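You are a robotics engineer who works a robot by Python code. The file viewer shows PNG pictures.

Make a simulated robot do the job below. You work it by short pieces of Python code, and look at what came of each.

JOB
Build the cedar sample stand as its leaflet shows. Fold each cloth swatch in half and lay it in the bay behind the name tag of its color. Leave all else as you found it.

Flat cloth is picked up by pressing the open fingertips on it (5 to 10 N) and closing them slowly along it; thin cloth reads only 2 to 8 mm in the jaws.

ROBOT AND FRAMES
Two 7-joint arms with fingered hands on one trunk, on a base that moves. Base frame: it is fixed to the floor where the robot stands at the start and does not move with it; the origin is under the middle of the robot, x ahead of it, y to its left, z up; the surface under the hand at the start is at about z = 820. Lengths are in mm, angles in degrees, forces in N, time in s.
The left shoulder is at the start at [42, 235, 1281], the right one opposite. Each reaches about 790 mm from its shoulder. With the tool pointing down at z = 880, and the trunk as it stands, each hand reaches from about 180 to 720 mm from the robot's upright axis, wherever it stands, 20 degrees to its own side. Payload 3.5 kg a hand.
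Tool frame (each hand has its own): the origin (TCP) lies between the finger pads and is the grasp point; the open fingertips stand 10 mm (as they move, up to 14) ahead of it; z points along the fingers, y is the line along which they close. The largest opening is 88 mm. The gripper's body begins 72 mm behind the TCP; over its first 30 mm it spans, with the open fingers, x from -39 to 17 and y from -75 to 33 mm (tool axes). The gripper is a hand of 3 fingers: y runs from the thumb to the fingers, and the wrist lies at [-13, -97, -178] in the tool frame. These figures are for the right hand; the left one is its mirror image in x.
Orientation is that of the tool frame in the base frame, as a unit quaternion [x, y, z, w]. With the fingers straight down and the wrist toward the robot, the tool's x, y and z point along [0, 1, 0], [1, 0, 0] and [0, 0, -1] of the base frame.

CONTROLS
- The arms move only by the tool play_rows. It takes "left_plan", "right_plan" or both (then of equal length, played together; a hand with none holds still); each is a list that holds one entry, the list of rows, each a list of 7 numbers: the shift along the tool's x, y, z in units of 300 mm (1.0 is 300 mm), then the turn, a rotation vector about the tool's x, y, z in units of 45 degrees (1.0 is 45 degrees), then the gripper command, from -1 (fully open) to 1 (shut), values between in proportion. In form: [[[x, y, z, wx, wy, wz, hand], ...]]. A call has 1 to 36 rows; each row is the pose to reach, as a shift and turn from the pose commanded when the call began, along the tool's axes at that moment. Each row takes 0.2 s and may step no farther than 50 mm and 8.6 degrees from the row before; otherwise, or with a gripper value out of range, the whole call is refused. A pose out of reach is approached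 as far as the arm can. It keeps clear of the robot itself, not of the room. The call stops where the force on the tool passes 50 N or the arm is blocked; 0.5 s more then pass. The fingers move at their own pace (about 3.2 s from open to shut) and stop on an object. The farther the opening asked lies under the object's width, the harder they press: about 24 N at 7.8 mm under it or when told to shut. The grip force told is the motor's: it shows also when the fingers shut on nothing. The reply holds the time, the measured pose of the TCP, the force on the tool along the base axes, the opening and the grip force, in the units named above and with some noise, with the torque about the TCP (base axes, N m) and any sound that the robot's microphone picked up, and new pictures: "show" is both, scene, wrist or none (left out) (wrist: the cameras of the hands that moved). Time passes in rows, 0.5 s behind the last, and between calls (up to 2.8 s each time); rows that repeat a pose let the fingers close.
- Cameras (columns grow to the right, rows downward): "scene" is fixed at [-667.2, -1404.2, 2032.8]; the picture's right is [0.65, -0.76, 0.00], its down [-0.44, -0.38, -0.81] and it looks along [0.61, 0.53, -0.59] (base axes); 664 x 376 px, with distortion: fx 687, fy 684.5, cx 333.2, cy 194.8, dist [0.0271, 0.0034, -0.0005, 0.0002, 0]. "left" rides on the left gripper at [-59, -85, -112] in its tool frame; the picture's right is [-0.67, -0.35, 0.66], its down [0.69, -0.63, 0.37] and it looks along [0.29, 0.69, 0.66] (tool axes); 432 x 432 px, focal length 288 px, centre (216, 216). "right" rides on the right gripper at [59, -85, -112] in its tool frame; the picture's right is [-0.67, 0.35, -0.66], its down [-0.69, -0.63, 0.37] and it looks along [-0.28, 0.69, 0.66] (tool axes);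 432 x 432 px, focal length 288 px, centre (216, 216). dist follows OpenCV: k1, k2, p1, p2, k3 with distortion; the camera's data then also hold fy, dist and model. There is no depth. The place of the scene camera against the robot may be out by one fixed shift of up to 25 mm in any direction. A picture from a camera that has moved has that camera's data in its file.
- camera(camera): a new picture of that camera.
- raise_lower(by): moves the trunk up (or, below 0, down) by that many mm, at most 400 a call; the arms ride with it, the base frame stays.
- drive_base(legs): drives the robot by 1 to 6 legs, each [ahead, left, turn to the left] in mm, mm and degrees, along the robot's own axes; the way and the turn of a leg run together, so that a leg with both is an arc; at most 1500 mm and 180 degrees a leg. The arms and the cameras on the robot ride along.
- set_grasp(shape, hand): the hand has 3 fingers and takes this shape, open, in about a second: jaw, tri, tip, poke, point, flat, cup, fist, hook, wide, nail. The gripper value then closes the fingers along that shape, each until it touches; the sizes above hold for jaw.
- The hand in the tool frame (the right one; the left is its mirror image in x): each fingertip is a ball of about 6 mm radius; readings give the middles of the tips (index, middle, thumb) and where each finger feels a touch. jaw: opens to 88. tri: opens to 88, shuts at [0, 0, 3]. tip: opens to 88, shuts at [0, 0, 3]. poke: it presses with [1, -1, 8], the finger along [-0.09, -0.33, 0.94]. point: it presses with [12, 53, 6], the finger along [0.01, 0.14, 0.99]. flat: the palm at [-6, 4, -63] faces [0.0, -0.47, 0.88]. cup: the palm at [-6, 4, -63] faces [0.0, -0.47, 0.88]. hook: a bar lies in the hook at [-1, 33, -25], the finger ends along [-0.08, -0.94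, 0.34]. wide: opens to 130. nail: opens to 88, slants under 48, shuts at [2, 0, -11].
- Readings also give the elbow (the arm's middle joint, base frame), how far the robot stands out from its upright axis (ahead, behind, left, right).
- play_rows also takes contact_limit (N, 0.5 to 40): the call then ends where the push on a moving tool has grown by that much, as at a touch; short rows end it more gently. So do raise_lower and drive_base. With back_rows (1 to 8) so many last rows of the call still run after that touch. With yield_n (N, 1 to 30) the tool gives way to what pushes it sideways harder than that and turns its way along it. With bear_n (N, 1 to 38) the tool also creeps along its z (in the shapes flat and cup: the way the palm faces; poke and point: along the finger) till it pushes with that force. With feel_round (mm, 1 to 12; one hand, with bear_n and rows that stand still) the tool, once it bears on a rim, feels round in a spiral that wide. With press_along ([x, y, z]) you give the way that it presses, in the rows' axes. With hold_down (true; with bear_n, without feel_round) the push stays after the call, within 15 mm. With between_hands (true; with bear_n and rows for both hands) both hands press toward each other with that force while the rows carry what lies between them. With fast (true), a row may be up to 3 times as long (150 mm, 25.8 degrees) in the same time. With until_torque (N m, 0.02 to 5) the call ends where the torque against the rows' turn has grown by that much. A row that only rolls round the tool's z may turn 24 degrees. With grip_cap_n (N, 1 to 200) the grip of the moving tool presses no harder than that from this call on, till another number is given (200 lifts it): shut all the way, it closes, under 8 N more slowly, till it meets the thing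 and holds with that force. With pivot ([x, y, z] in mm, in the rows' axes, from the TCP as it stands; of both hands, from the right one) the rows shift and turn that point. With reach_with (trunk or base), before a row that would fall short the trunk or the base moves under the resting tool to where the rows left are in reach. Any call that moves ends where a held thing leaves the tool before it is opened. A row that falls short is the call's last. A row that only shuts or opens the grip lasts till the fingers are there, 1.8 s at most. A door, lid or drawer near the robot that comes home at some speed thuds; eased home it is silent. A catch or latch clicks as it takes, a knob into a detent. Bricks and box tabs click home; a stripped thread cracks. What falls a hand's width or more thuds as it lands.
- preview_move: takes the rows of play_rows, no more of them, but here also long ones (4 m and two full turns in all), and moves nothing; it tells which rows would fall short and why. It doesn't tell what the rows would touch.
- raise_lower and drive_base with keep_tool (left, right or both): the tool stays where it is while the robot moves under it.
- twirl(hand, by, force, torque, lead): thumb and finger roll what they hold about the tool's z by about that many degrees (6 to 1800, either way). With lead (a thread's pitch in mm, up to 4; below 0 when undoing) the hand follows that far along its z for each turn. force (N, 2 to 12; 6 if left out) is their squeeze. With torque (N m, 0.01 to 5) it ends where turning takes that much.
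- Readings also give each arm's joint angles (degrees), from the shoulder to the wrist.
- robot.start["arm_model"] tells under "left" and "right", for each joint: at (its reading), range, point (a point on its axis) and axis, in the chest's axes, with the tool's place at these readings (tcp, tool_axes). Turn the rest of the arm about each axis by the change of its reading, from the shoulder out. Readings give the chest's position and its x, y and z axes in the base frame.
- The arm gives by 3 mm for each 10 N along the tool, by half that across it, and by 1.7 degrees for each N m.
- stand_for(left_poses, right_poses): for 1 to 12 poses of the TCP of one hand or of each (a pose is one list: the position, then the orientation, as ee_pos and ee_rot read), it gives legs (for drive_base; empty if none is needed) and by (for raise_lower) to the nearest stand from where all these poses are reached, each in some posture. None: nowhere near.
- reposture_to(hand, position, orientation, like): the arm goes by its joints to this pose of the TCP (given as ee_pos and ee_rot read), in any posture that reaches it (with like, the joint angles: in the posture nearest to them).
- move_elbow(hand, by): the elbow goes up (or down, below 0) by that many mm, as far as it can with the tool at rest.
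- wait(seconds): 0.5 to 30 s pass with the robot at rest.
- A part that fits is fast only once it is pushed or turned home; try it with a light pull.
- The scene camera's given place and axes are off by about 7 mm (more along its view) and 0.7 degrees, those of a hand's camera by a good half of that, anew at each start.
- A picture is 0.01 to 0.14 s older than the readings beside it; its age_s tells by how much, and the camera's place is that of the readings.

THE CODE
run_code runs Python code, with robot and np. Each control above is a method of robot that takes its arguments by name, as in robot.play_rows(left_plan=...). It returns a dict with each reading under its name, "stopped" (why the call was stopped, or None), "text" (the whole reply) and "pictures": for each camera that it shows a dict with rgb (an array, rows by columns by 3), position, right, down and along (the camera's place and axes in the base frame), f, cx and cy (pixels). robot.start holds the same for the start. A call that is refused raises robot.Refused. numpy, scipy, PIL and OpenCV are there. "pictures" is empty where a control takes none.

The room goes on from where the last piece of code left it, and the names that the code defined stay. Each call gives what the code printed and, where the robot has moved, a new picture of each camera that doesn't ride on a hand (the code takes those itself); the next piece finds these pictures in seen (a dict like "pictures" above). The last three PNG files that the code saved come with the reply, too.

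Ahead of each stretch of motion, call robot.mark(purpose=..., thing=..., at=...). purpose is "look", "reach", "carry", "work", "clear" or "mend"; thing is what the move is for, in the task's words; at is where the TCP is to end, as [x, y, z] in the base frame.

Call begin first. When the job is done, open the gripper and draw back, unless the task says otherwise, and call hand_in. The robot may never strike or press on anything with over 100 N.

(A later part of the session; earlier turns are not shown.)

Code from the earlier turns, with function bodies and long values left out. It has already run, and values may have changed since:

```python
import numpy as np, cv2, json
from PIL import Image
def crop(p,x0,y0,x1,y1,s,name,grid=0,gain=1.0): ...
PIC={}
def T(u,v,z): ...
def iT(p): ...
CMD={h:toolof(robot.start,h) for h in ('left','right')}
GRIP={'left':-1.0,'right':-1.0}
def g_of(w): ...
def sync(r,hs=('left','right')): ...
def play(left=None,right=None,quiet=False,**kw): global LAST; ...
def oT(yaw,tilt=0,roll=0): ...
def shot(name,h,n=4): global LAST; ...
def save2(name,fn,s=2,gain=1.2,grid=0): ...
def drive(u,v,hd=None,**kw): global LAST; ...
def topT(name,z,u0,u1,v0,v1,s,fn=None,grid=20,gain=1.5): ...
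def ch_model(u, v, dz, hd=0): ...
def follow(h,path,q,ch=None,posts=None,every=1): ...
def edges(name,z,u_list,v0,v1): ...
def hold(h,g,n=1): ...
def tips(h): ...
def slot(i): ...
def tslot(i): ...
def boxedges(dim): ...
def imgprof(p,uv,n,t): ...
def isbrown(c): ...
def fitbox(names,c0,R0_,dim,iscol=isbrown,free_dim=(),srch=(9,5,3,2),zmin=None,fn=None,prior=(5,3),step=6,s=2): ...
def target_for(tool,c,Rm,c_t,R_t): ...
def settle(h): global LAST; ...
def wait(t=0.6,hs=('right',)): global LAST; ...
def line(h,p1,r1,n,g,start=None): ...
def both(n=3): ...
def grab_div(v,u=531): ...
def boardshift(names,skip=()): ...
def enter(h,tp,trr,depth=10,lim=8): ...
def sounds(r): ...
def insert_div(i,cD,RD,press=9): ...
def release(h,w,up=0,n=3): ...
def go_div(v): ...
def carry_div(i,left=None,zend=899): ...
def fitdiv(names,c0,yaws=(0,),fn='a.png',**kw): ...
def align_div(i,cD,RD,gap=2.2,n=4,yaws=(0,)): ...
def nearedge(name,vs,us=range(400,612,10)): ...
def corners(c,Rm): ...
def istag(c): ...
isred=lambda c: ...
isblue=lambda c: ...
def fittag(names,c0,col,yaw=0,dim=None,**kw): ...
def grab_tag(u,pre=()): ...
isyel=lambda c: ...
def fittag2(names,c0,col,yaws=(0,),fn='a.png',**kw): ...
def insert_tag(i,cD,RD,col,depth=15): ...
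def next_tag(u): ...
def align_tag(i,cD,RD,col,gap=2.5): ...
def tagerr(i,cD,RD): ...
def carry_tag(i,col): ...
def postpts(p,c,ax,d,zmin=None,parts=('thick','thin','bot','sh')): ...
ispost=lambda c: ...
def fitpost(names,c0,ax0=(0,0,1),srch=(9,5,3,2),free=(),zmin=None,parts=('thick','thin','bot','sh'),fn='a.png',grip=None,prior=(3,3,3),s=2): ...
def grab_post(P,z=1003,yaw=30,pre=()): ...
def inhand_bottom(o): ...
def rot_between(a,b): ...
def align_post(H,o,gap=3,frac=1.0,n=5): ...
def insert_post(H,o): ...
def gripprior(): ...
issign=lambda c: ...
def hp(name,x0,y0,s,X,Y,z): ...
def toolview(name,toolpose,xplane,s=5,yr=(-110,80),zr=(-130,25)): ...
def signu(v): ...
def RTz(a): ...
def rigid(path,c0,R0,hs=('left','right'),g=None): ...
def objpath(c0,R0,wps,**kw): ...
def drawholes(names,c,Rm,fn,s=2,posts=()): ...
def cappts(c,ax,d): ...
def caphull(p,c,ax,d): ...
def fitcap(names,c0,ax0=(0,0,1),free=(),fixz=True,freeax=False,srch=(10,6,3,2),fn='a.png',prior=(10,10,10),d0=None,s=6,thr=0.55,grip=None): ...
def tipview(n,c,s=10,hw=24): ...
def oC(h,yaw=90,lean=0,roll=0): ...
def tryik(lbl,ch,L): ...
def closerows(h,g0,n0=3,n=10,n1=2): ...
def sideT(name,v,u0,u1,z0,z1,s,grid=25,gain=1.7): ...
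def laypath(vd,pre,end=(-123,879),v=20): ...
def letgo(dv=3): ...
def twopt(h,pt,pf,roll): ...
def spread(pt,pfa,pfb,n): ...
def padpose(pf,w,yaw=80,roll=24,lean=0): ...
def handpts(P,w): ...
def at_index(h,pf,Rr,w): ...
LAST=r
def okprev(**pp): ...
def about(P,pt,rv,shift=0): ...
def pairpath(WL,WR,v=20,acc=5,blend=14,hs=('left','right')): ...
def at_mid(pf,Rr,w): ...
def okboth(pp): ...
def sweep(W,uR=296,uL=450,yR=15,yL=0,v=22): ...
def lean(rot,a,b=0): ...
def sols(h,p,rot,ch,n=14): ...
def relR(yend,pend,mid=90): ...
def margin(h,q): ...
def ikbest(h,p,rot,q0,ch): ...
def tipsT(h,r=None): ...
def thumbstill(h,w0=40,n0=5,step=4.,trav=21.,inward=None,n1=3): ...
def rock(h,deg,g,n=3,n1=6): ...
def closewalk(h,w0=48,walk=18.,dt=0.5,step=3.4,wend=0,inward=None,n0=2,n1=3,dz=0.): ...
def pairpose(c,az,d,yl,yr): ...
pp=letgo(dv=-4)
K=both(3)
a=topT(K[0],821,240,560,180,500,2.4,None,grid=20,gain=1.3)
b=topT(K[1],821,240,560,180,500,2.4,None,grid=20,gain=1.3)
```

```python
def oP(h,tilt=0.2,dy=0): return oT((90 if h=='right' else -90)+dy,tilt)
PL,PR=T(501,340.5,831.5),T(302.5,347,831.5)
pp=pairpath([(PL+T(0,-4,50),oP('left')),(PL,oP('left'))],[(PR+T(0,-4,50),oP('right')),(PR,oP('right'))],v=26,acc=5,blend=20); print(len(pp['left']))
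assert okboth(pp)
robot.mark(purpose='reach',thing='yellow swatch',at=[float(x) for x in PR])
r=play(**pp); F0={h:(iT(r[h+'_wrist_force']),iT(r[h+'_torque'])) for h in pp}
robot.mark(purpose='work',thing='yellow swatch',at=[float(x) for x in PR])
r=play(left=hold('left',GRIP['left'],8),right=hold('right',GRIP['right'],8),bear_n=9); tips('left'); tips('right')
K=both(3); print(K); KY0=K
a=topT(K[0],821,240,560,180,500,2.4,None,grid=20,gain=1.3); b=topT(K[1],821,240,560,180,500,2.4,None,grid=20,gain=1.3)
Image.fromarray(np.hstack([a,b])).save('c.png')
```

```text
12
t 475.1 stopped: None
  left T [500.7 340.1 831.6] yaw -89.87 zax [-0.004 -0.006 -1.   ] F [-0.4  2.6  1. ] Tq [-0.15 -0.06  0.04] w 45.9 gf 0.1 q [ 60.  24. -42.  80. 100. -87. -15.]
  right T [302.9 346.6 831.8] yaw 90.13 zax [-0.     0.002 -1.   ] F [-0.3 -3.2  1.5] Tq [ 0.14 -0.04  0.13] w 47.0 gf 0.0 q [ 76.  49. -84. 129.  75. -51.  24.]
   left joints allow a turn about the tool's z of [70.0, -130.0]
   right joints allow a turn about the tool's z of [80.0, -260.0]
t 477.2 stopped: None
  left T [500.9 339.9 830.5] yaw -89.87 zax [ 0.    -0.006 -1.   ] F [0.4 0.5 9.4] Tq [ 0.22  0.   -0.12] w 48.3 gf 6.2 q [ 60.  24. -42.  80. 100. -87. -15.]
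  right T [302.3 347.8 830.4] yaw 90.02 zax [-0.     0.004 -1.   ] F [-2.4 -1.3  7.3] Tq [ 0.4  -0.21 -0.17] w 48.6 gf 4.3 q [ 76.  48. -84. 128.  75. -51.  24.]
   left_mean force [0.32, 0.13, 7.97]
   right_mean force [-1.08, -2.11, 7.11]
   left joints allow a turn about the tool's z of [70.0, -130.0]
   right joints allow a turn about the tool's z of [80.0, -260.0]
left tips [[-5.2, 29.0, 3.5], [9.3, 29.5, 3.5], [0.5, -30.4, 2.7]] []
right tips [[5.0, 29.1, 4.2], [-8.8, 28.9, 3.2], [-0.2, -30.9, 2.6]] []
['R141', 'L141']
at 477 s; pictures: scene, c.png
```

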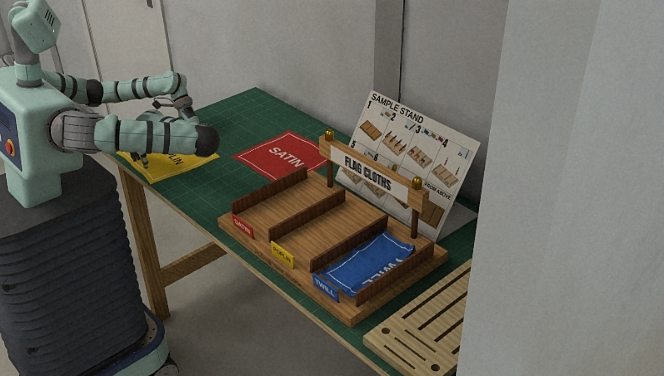

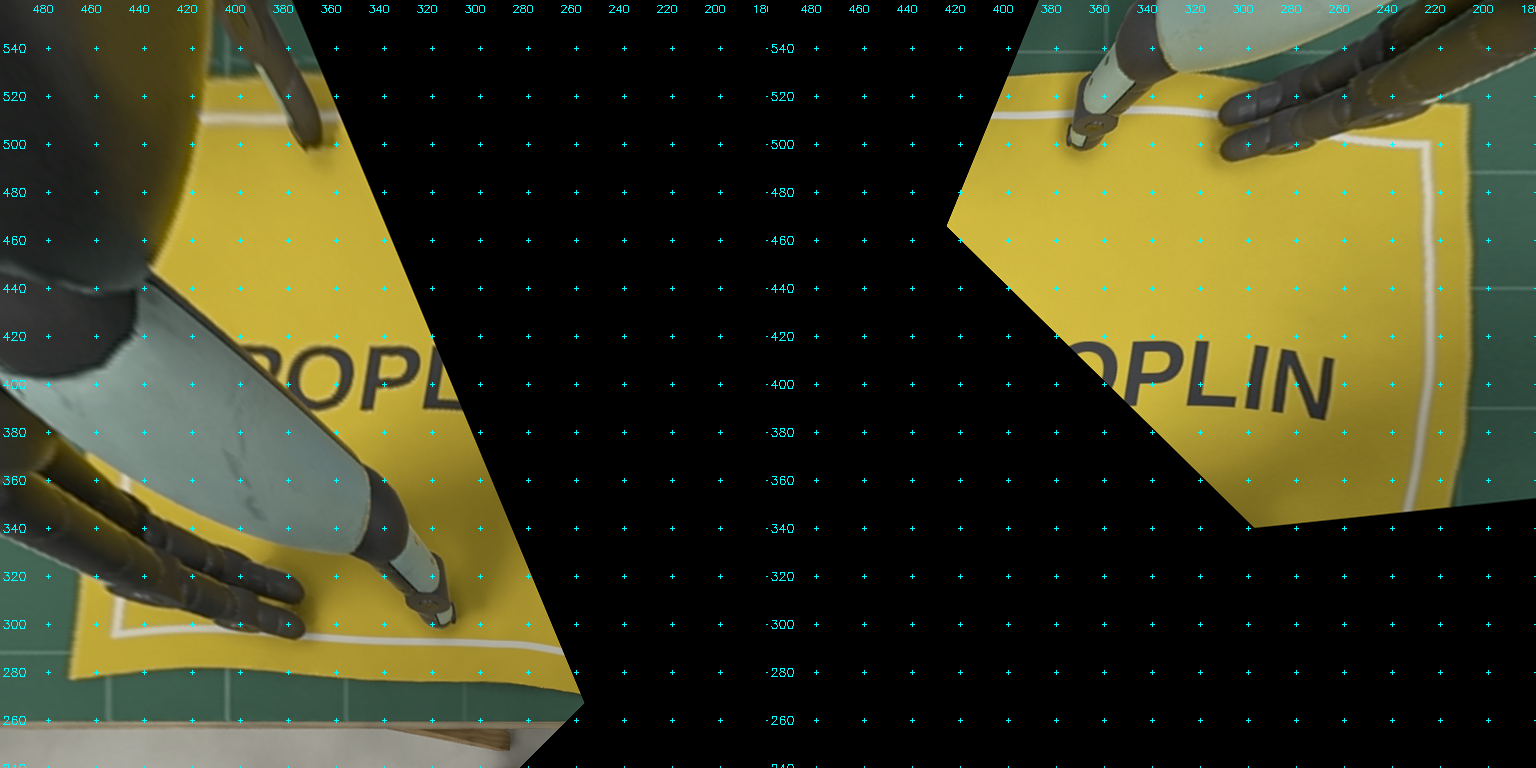

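```python
pp={'left':closewalk('left',dt=-0.25,walk=17,inward=T(-1.5,0,0),dz=0.3),'right':closewalk('right',dt=0.15,walk=17,inward=T(1.5,0,0),dz=0.6)}
assert okboth(pp)
robot.mark(purpose='work',thing='yellow swatch',at=[float(x) for x in pp['right'][-1][0]])
r=play(**pp,grip_cap_n=14); tips('left'); tips('right')
K=both(3); print(K); shot('S25','scene',3)
a=topT(K[0],821,240,560,180,500,2.4,None,grid=20,gain=1.3); b=topT(K[1],821,240,560,180,500,2.4,None,grid=20,gain=1.3)
Image.fromarray(np.hstack([a,b])).save('c.png'); save2(K[0],'a.png',2,1.2); save2(K[1],'b.png',2,1.2)
```

```text
t 481.5 stopped: None
  left T [498.3 355.6 830. ] yaw -89.87 zax [-0.002 -0.008 -1.   ] F [-2.7 -0.4  8.2] Tq [-0.09 -0.09 -0.1 ] w 5.4 gf 14.0 q [ 59.  26. -41.  82. 101. -87. -16.]
  right T [303.6 330.5 830.1] yaw 90.02 zax [ 0.002  0.006 -1.   ] F [ 0.1 -1.4  9.4] Tq [0.22 0.03 0.03] w 8.6 gf 13.4 q [ 75.  52. -84. 130.  76. -49.  20.]
   left_mean force [-0.8, -1.49, 7.15]
   right_mean force [0.73, -0.67, 8.74]
   left joints allow a turn about the tool's z of [80.0, -140.0]
   right joints allow a turn about the tool's z of [90.0, -260.0]
left tips [[-3.6, 6.7, 3.0], [9.5, 7.0, 3.8], [-0.5, -4.0, -0.2]] []
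right tips [[3.8, 10.7, 2.7], [-10.0, 8.7, 1.7], [1.0, -2.3, 0.4]] []
['R142', 'L142']
at 482 s; pictures: scene, c.png, a.png, b.png
```

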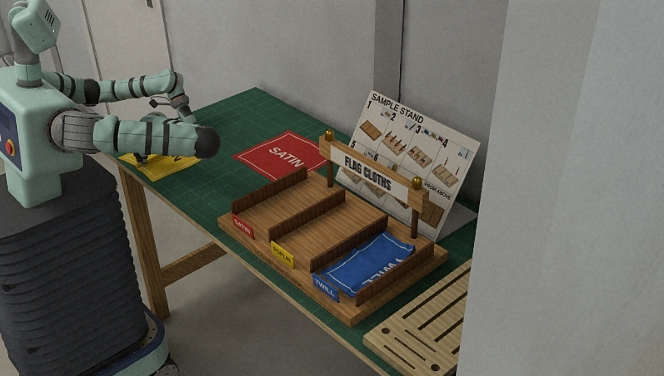

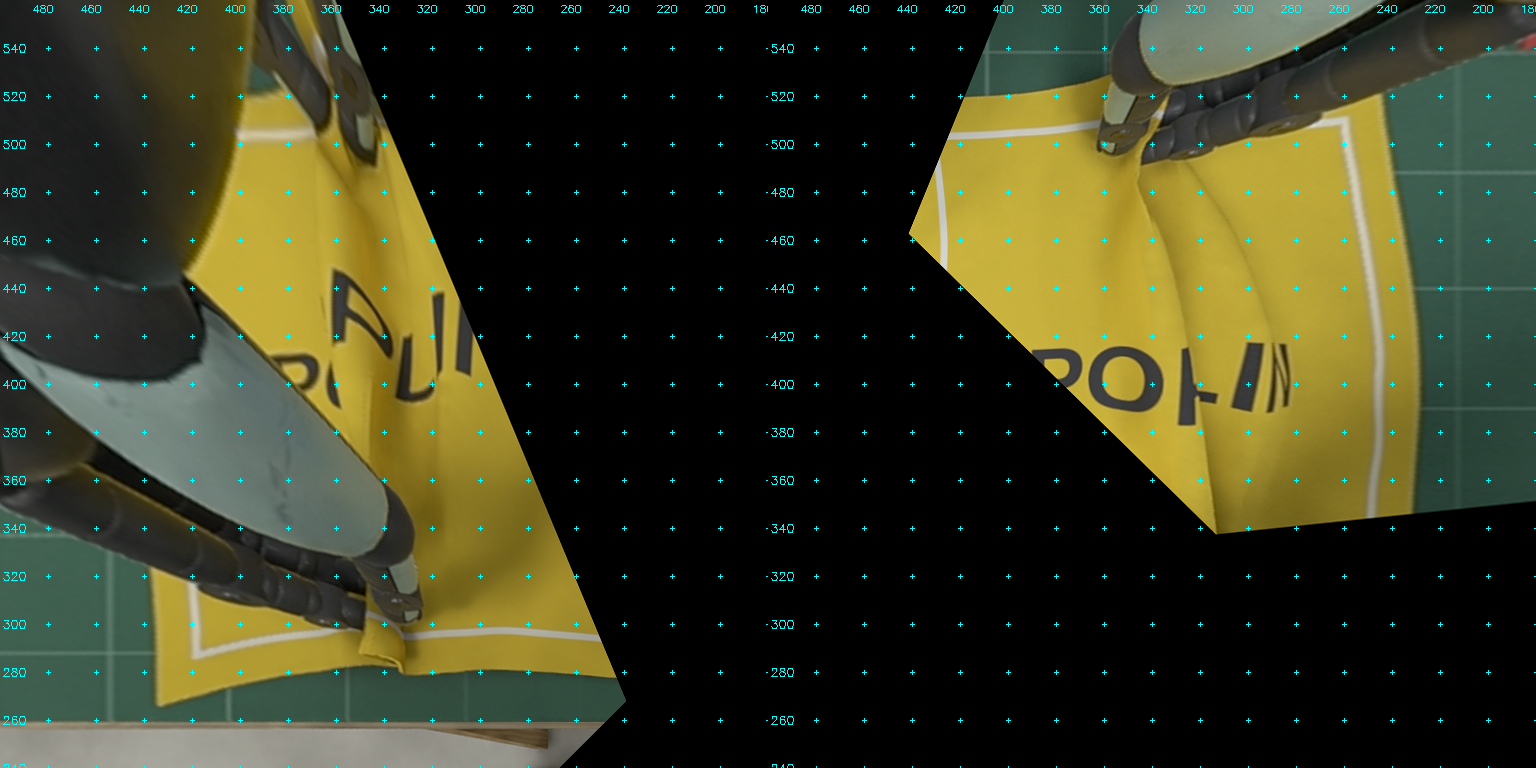

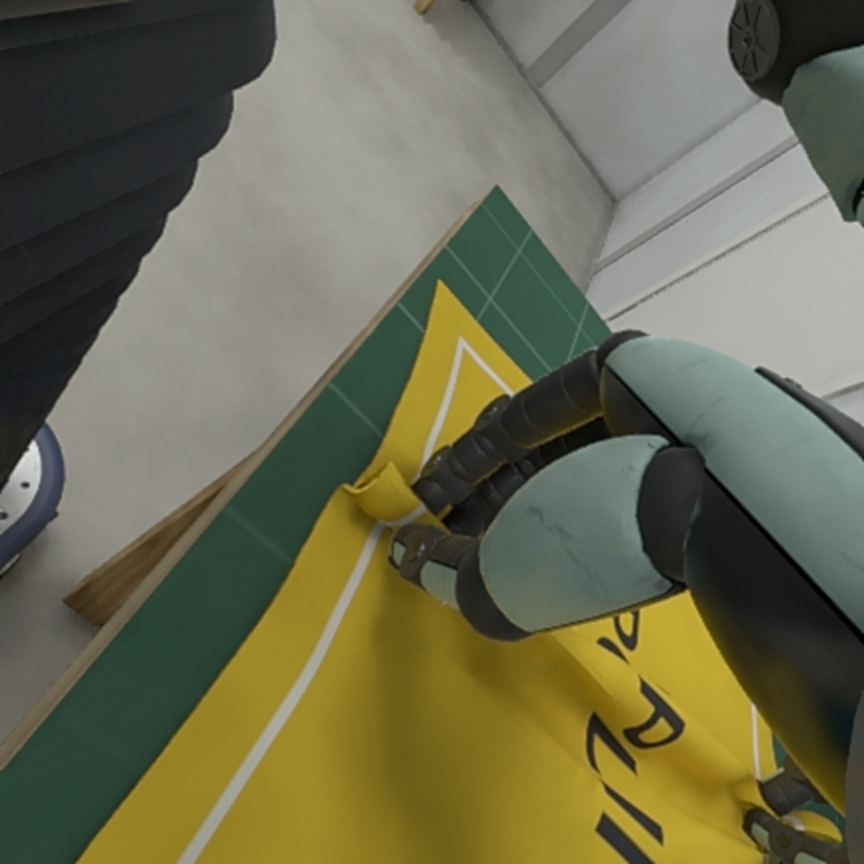

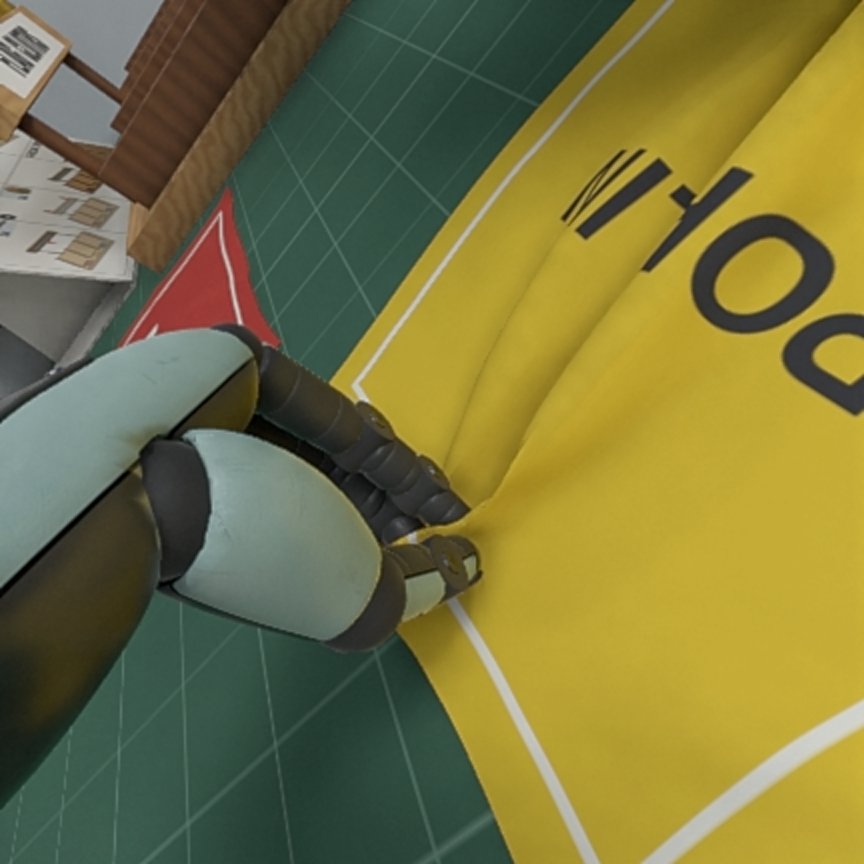

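```python
sync(LAST); pR,rR=CMD['right']; pL,rL=CMD['left']
c0=(iT(pR)+iT(pL))/2; d_=iT(pL)-iT(pR); az0=np.degrees(np.arctan2(d_[1],d_[0])); print(c0,az0,np.linalg.norm(d_))
Wp=[pairpose([c0[0],c0[1],845],az0-0.5,195,-90,90),pairpose([c0[0]+2,c0[1]+3,940],2,194,-90,90),pairpose([414,420,1040],0,194,-90,90)]
pp=pairpath([w[0] for w in Wp],[w[1] for w in Wp],v=17,acc=2.5,blend=22); print(len(pp['left']))
assert okboth(pp)
robot.mark(purpose='work',thing='yellow swatch',at=[float(x) for x in pp['right'][-1][0]])
r=play(**pp); tips('left'); tips('right')
K=both(1); print(K); shot('S26','scene',2)
save2(K[0],'a.png',2,1.2); save2(K[1],'b.png',2,1.2); crop(PIC['S26'],80,20,260,180,5,'c.png',0,1.3)
```

```text
[401.  343.1 830. ] 7.349004530326127 196.26629868624929
20
t 486.8 stopped: None
  left T [ 511.6  419.5 1035.9] yaw -90.33 zax [-0.004  0.006 -1.   ] F [-1.   3.1  0.7] Tq [-0.33 -0.09  0.03] w 3.8 gf 13.5 q [  78.   42.  -36.   87.  130. -106.    0.]
  right T [ 317.7  418.6 1036.2] yaw 90.02 zax [-0.     0.004 -1.   ] F [-0.1 -0.4 -3. ] Tq [ 0.12  0.28 -0.1 ] w 8.4 gf 14.0 q [107.  45. -73. 122. 113. -59.  28.]
   left joints allow a turn about the tool's z of [40.0, -170.0]
   right joints allow a turn about the tool's z of [140.0, -70.0]
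left tips [[-3.6, 6.7, 3.0], [8.6, 5.8, 2.5], [0.1, -3.9, 0.3]] []
right tips [[3.8, 10.7, 2.7], [-9.6, 9.2, 2.7], [1.0, -0.7, 0.3]] []
['R143', 'L143']
at 487 s; pictures: scene, a.png, b.png, c.png
```

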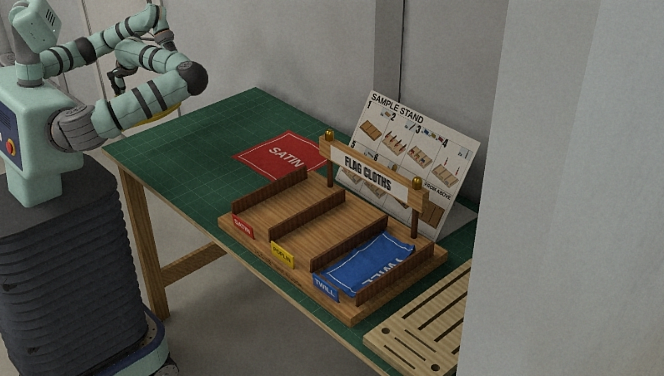

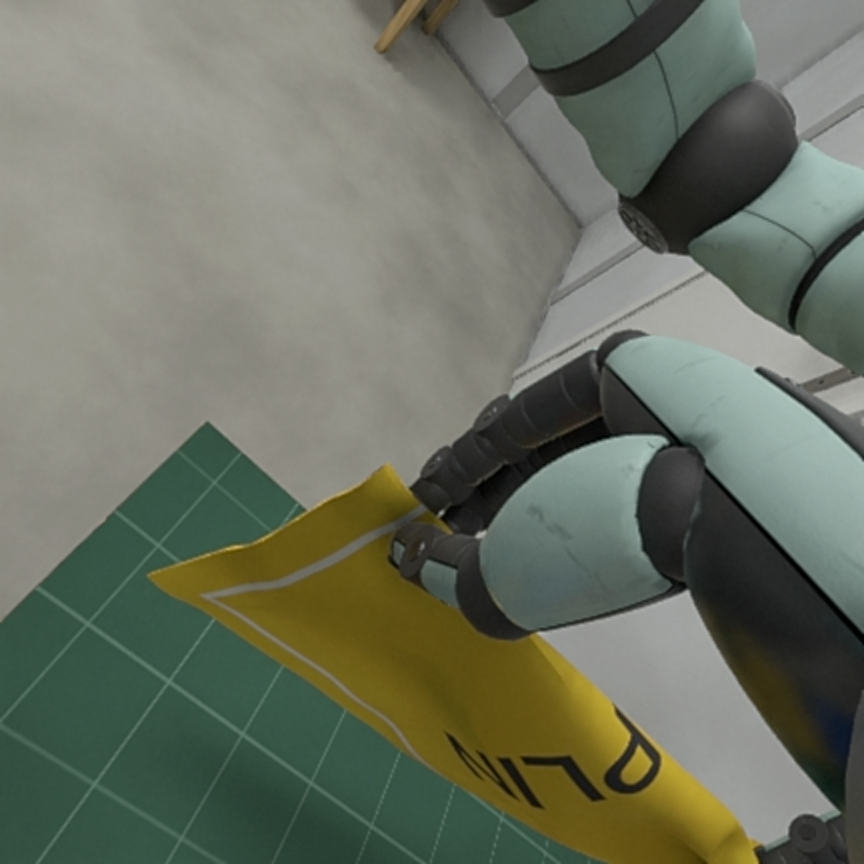

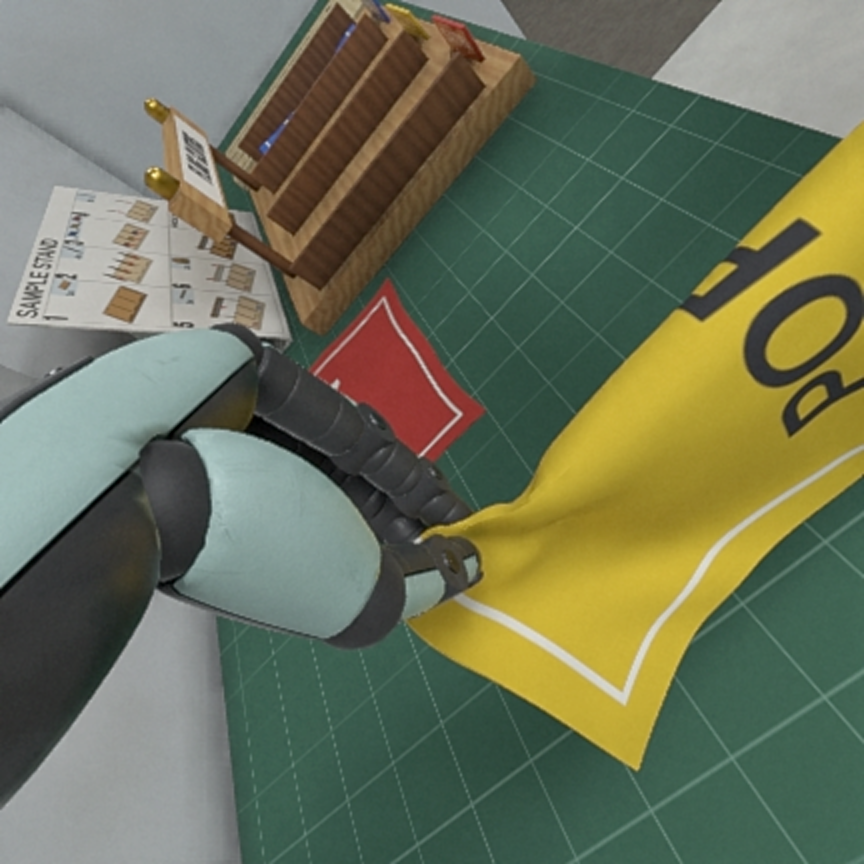

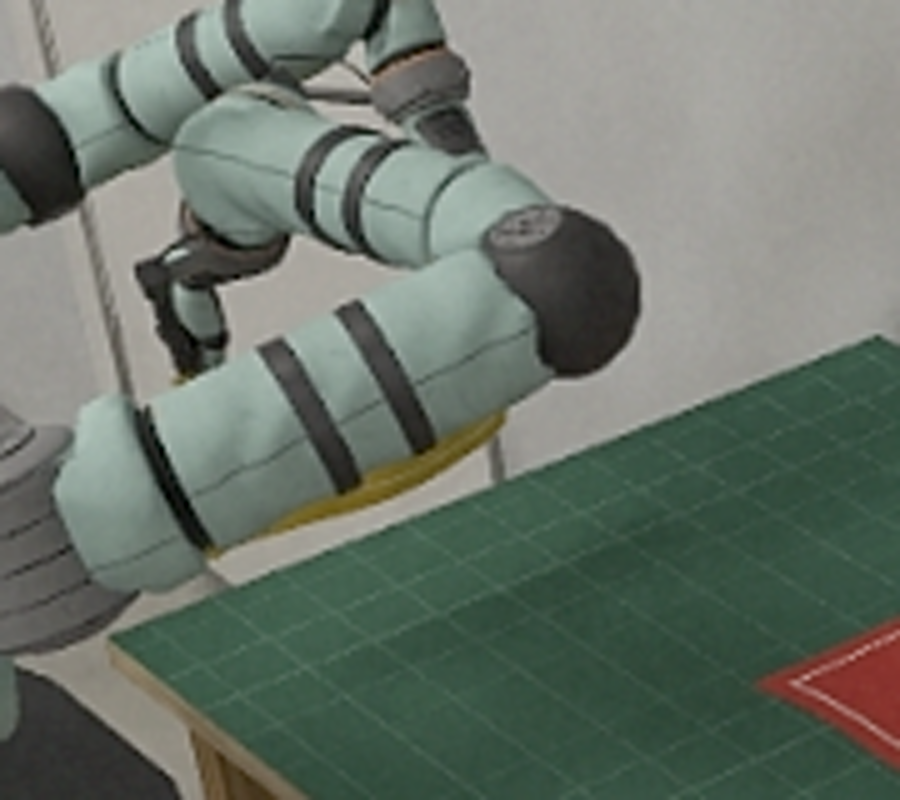

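```python
robot.mark(purpose='carry',thing='yellow swatch',at=[float(x) for x in T(363,-229,1036)])
r=drive(34,-304)
K=both(2); print(K); shot('S27','scene',3)
save2(K[0],'a.png',2,1.2); save2(K[1],'b.png',2,1.2); crop(PIC['S27'],200,70,420,280,4,'c.png',0,1.4)
```

```text
t 491.2 stopped: None
  left T [ 557.6 -233.8 1036.3] yaw -89.98 zax [ 0.002  0.008 -1.   ] F [-1.   1.  -0.3] Tq [-0.13 -0.2  -0.02] w 3.8 gf 14.0 q [  79.   42.  -36.   87.  130. -106.    0.]
  right T [ 363.4 -236.3 1036.2] yaw 90.59 zax [-0.     0.004 -1.   ] F [ 0.8 -2.8  1.7] Tq [0.11 0.29 0.13] w 8.4 gf 13.5 q [107.  45. -73. 122. 113. -59.  28.]
robot T [  33.7 -305.1    0. ] -5.7 chest [  55.5 -305.8 1129.4] [0.9817, -0.0948, -0.1653]
['R144', 'L144']
at 493 s; pictures: scene, a.png, b.png, c.png
```

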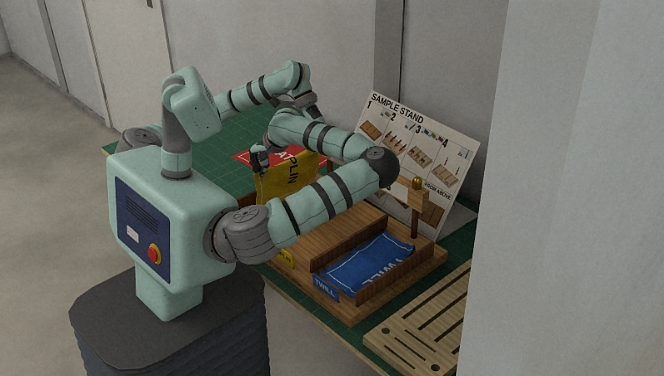

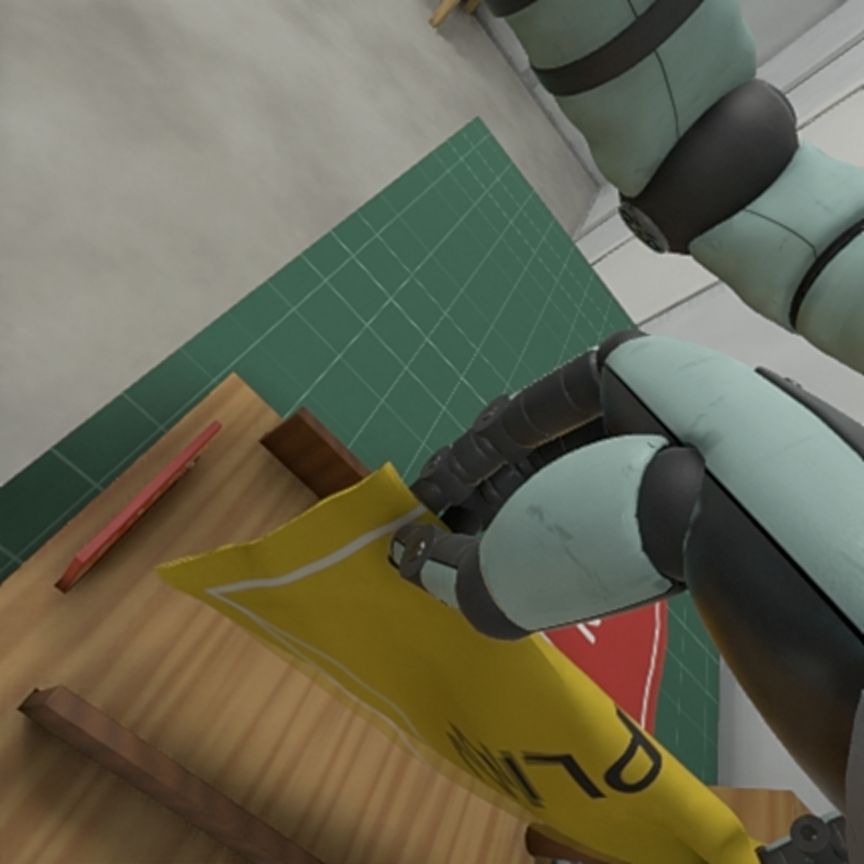

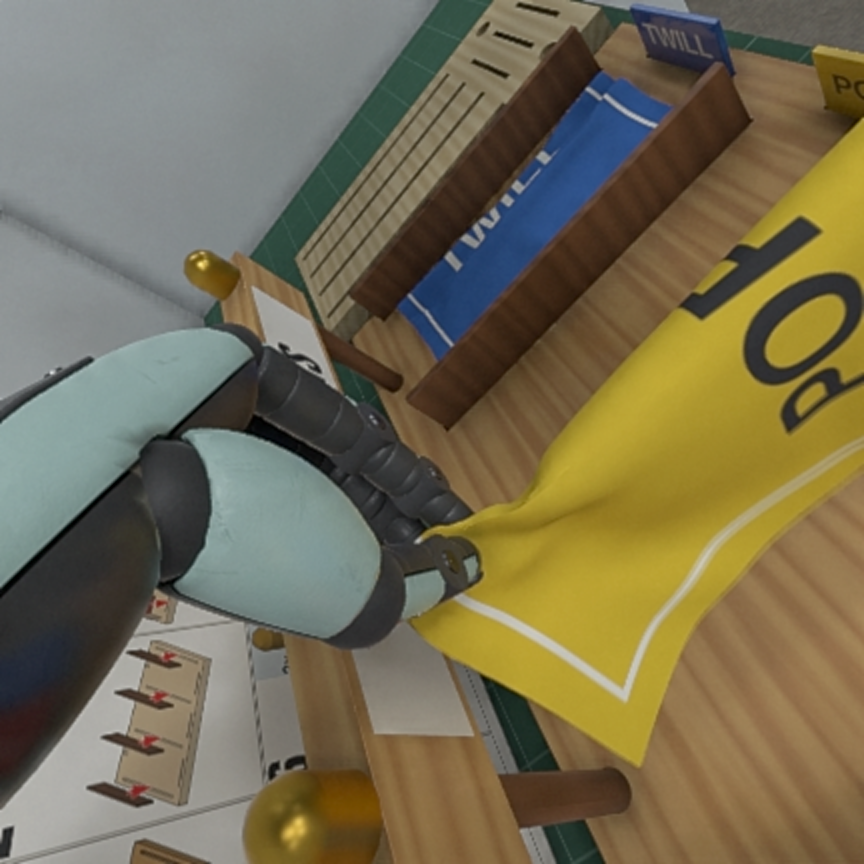

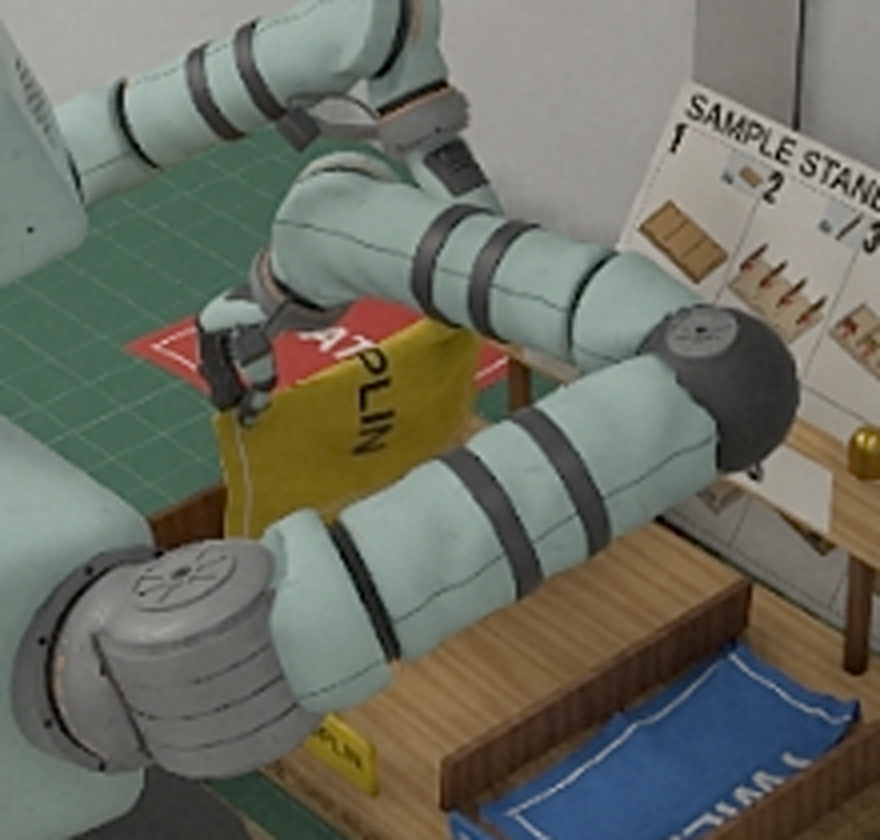

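```python
UH={'left':557.5,'right':363.5}
def lay(vd,Wl):
    return pairpath([(T(UH['left'],vd+a,z),oC('left')) for a,z in Wl],[(T(UH['right'],vd+a,z),oC('right')) for a,z in Wl],v=19,acc=5,blend=14)
pp=lay(-291,[(55,1006),(46,974),(0,955),(-40,925),(-80,896),(-119,876)]); print(len(pp['left']))
assert okboth(pp)
robot.mark(purpose='carry',thing='yellow swatch',at=[float(x) for x in pp['right'][-1][0]])
r=play(**pp)
K=both(3); print(K)
a=topT(K[0],854,300,640,-472,-262,2.6,None,grid=20,gain=1.3); b=topT(K[1],854,300,640,-472,-262,2.6,None,grid=20,gain=1.3)
Image.fromarray(np.hstack([a,b])).save('c.png'); save2(K[0],'a.png',2,1.2); save2(K[1],'b.png',2,1.2)
```

```text
17
t 497.7 stopped: None
  left T [ 558.  -409.   876.1] yaw -89.98 zax [-0.     0.002 -1.   ] F [-0.7  2.3  0.1] Tq [-0.16  0.09 -0.14] w 3.8 gf 13.7 q [ 74.  12. -45.  66. 100. -85. -11.]
  right T [ 363.3 -409.8  876.4] yaw 90.02 zax [-0.002 -0.006 -1.   ] F [-1.1 -1.4 -0.1] Tq [-0.04  0.14  0.04] w 8.4 gf 13.9 q [ 76.  73. -81. 136.  96. -46.  -0.]
   left joints allow a turn about the tool's z of [40.0, -130.0]
   right joints allow a turn about the tool's z of [20.0, -240.0]
['R145', 'L145']
at 498 s; pictures: scene, c.png, a.png, b.png
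```

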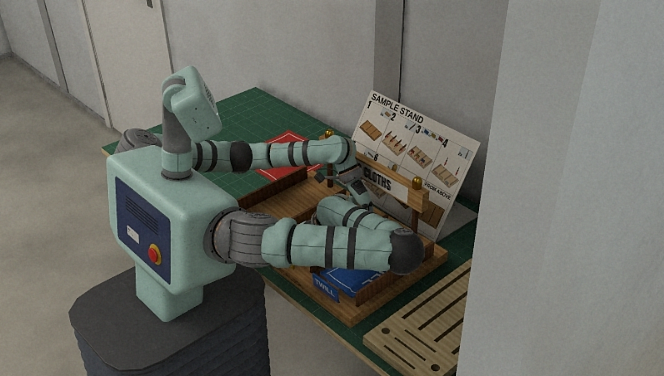

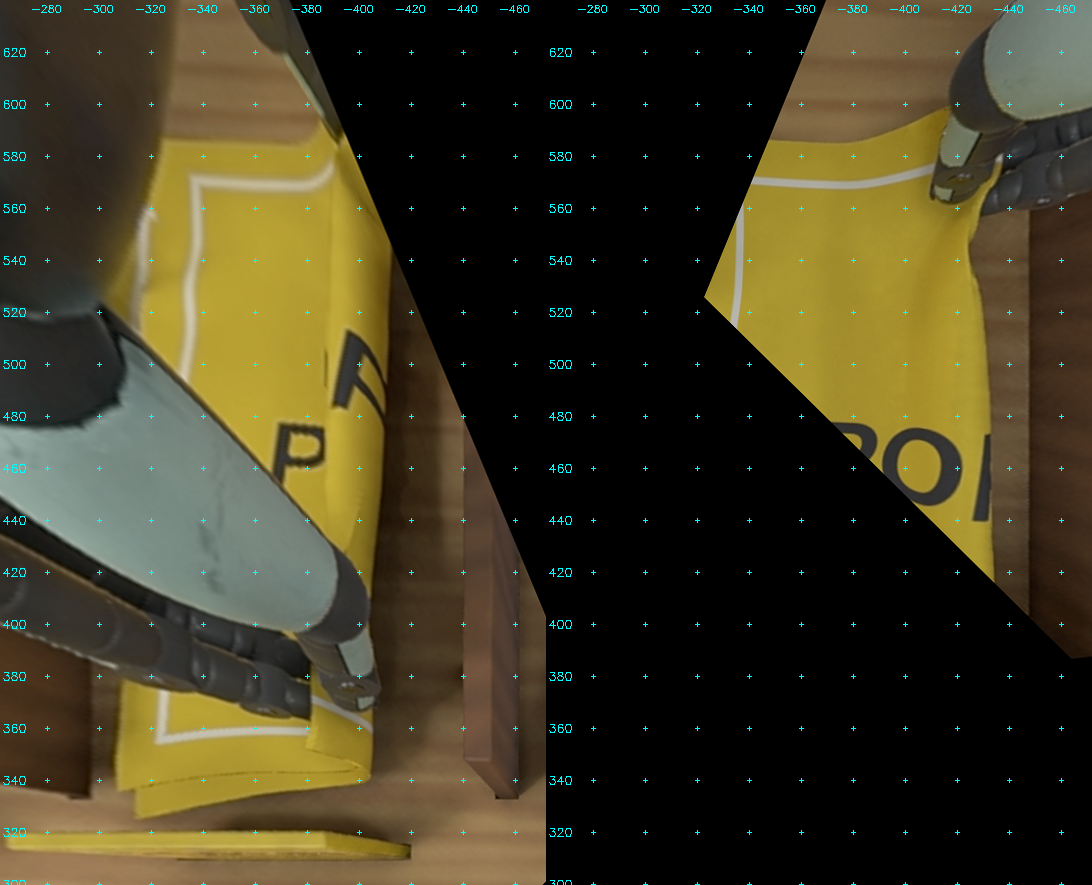

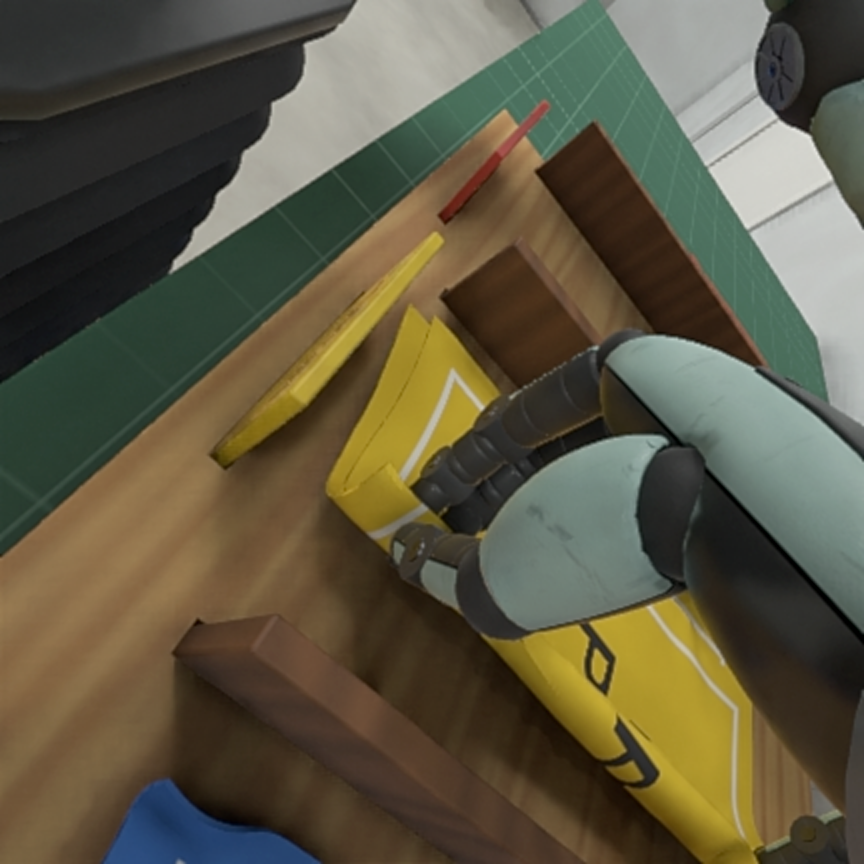

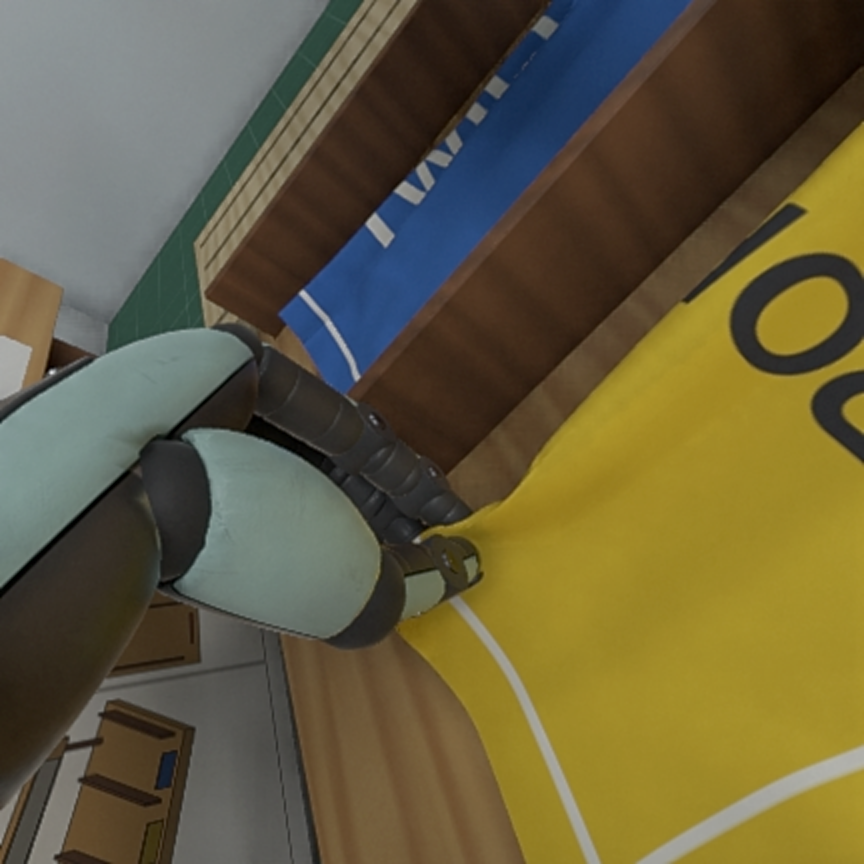

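```python
pp=letgo(dv=-1)
for h in pp: pp[h]=[(p,q,min(g,1) if g>g_of(48) else g_of(48)) for p,q,g in pp[h]]
assert okboth(pp)
robot.mark(purpose='clear',thing='yellow swatch',at=[float(x) for x in pp['right'][-1][0]])
r=play(**pp)
K=both(3); print(K)
a=topT(K[0],855,300,640,-472,-262,2.6,None,grid=20,gain=1.3); b=topT(K[1],855,300,640,-472,-262,2.6,None,grid=20,gain=1.3)
Image.fromarray(np.hstack([a,b])).save('c.png'); save2(K[0],'a.png',2,1.2); save2(K[1],'b.png',2,1.2)
```

```text
t 500.3 stopped: None
  left T [ 547.5 -373.9  998.3] yaw -89.98 zax [ 0.002  0.    -1.   ] F [-0.7  2.  -0.5] Tq [-0.12 -0.2  -0.29] w 45.9 gf 0.1 q [ 82.  22. -41.  78. 113. -97.   4.]
  right T [ 353.3 -374.   998.8] yaw 90.02 zax [-0.002 -0.006 -1.   ] F [-1.4 -2.3 -0.2] Tq [ 0.3   0.   -0.05] w 46.2 gf 0.1 q [ 96.  73. -73. 139. 118. -55.  11.]
   left joints allow a turn about the tool's z of [60.0, -140.0]
   right joints allow a turn about the tool's z of [10.0, -70.0]
['R146', 'L146']
at 500 s; pictures: scene, c.png, a.png, b.png
```

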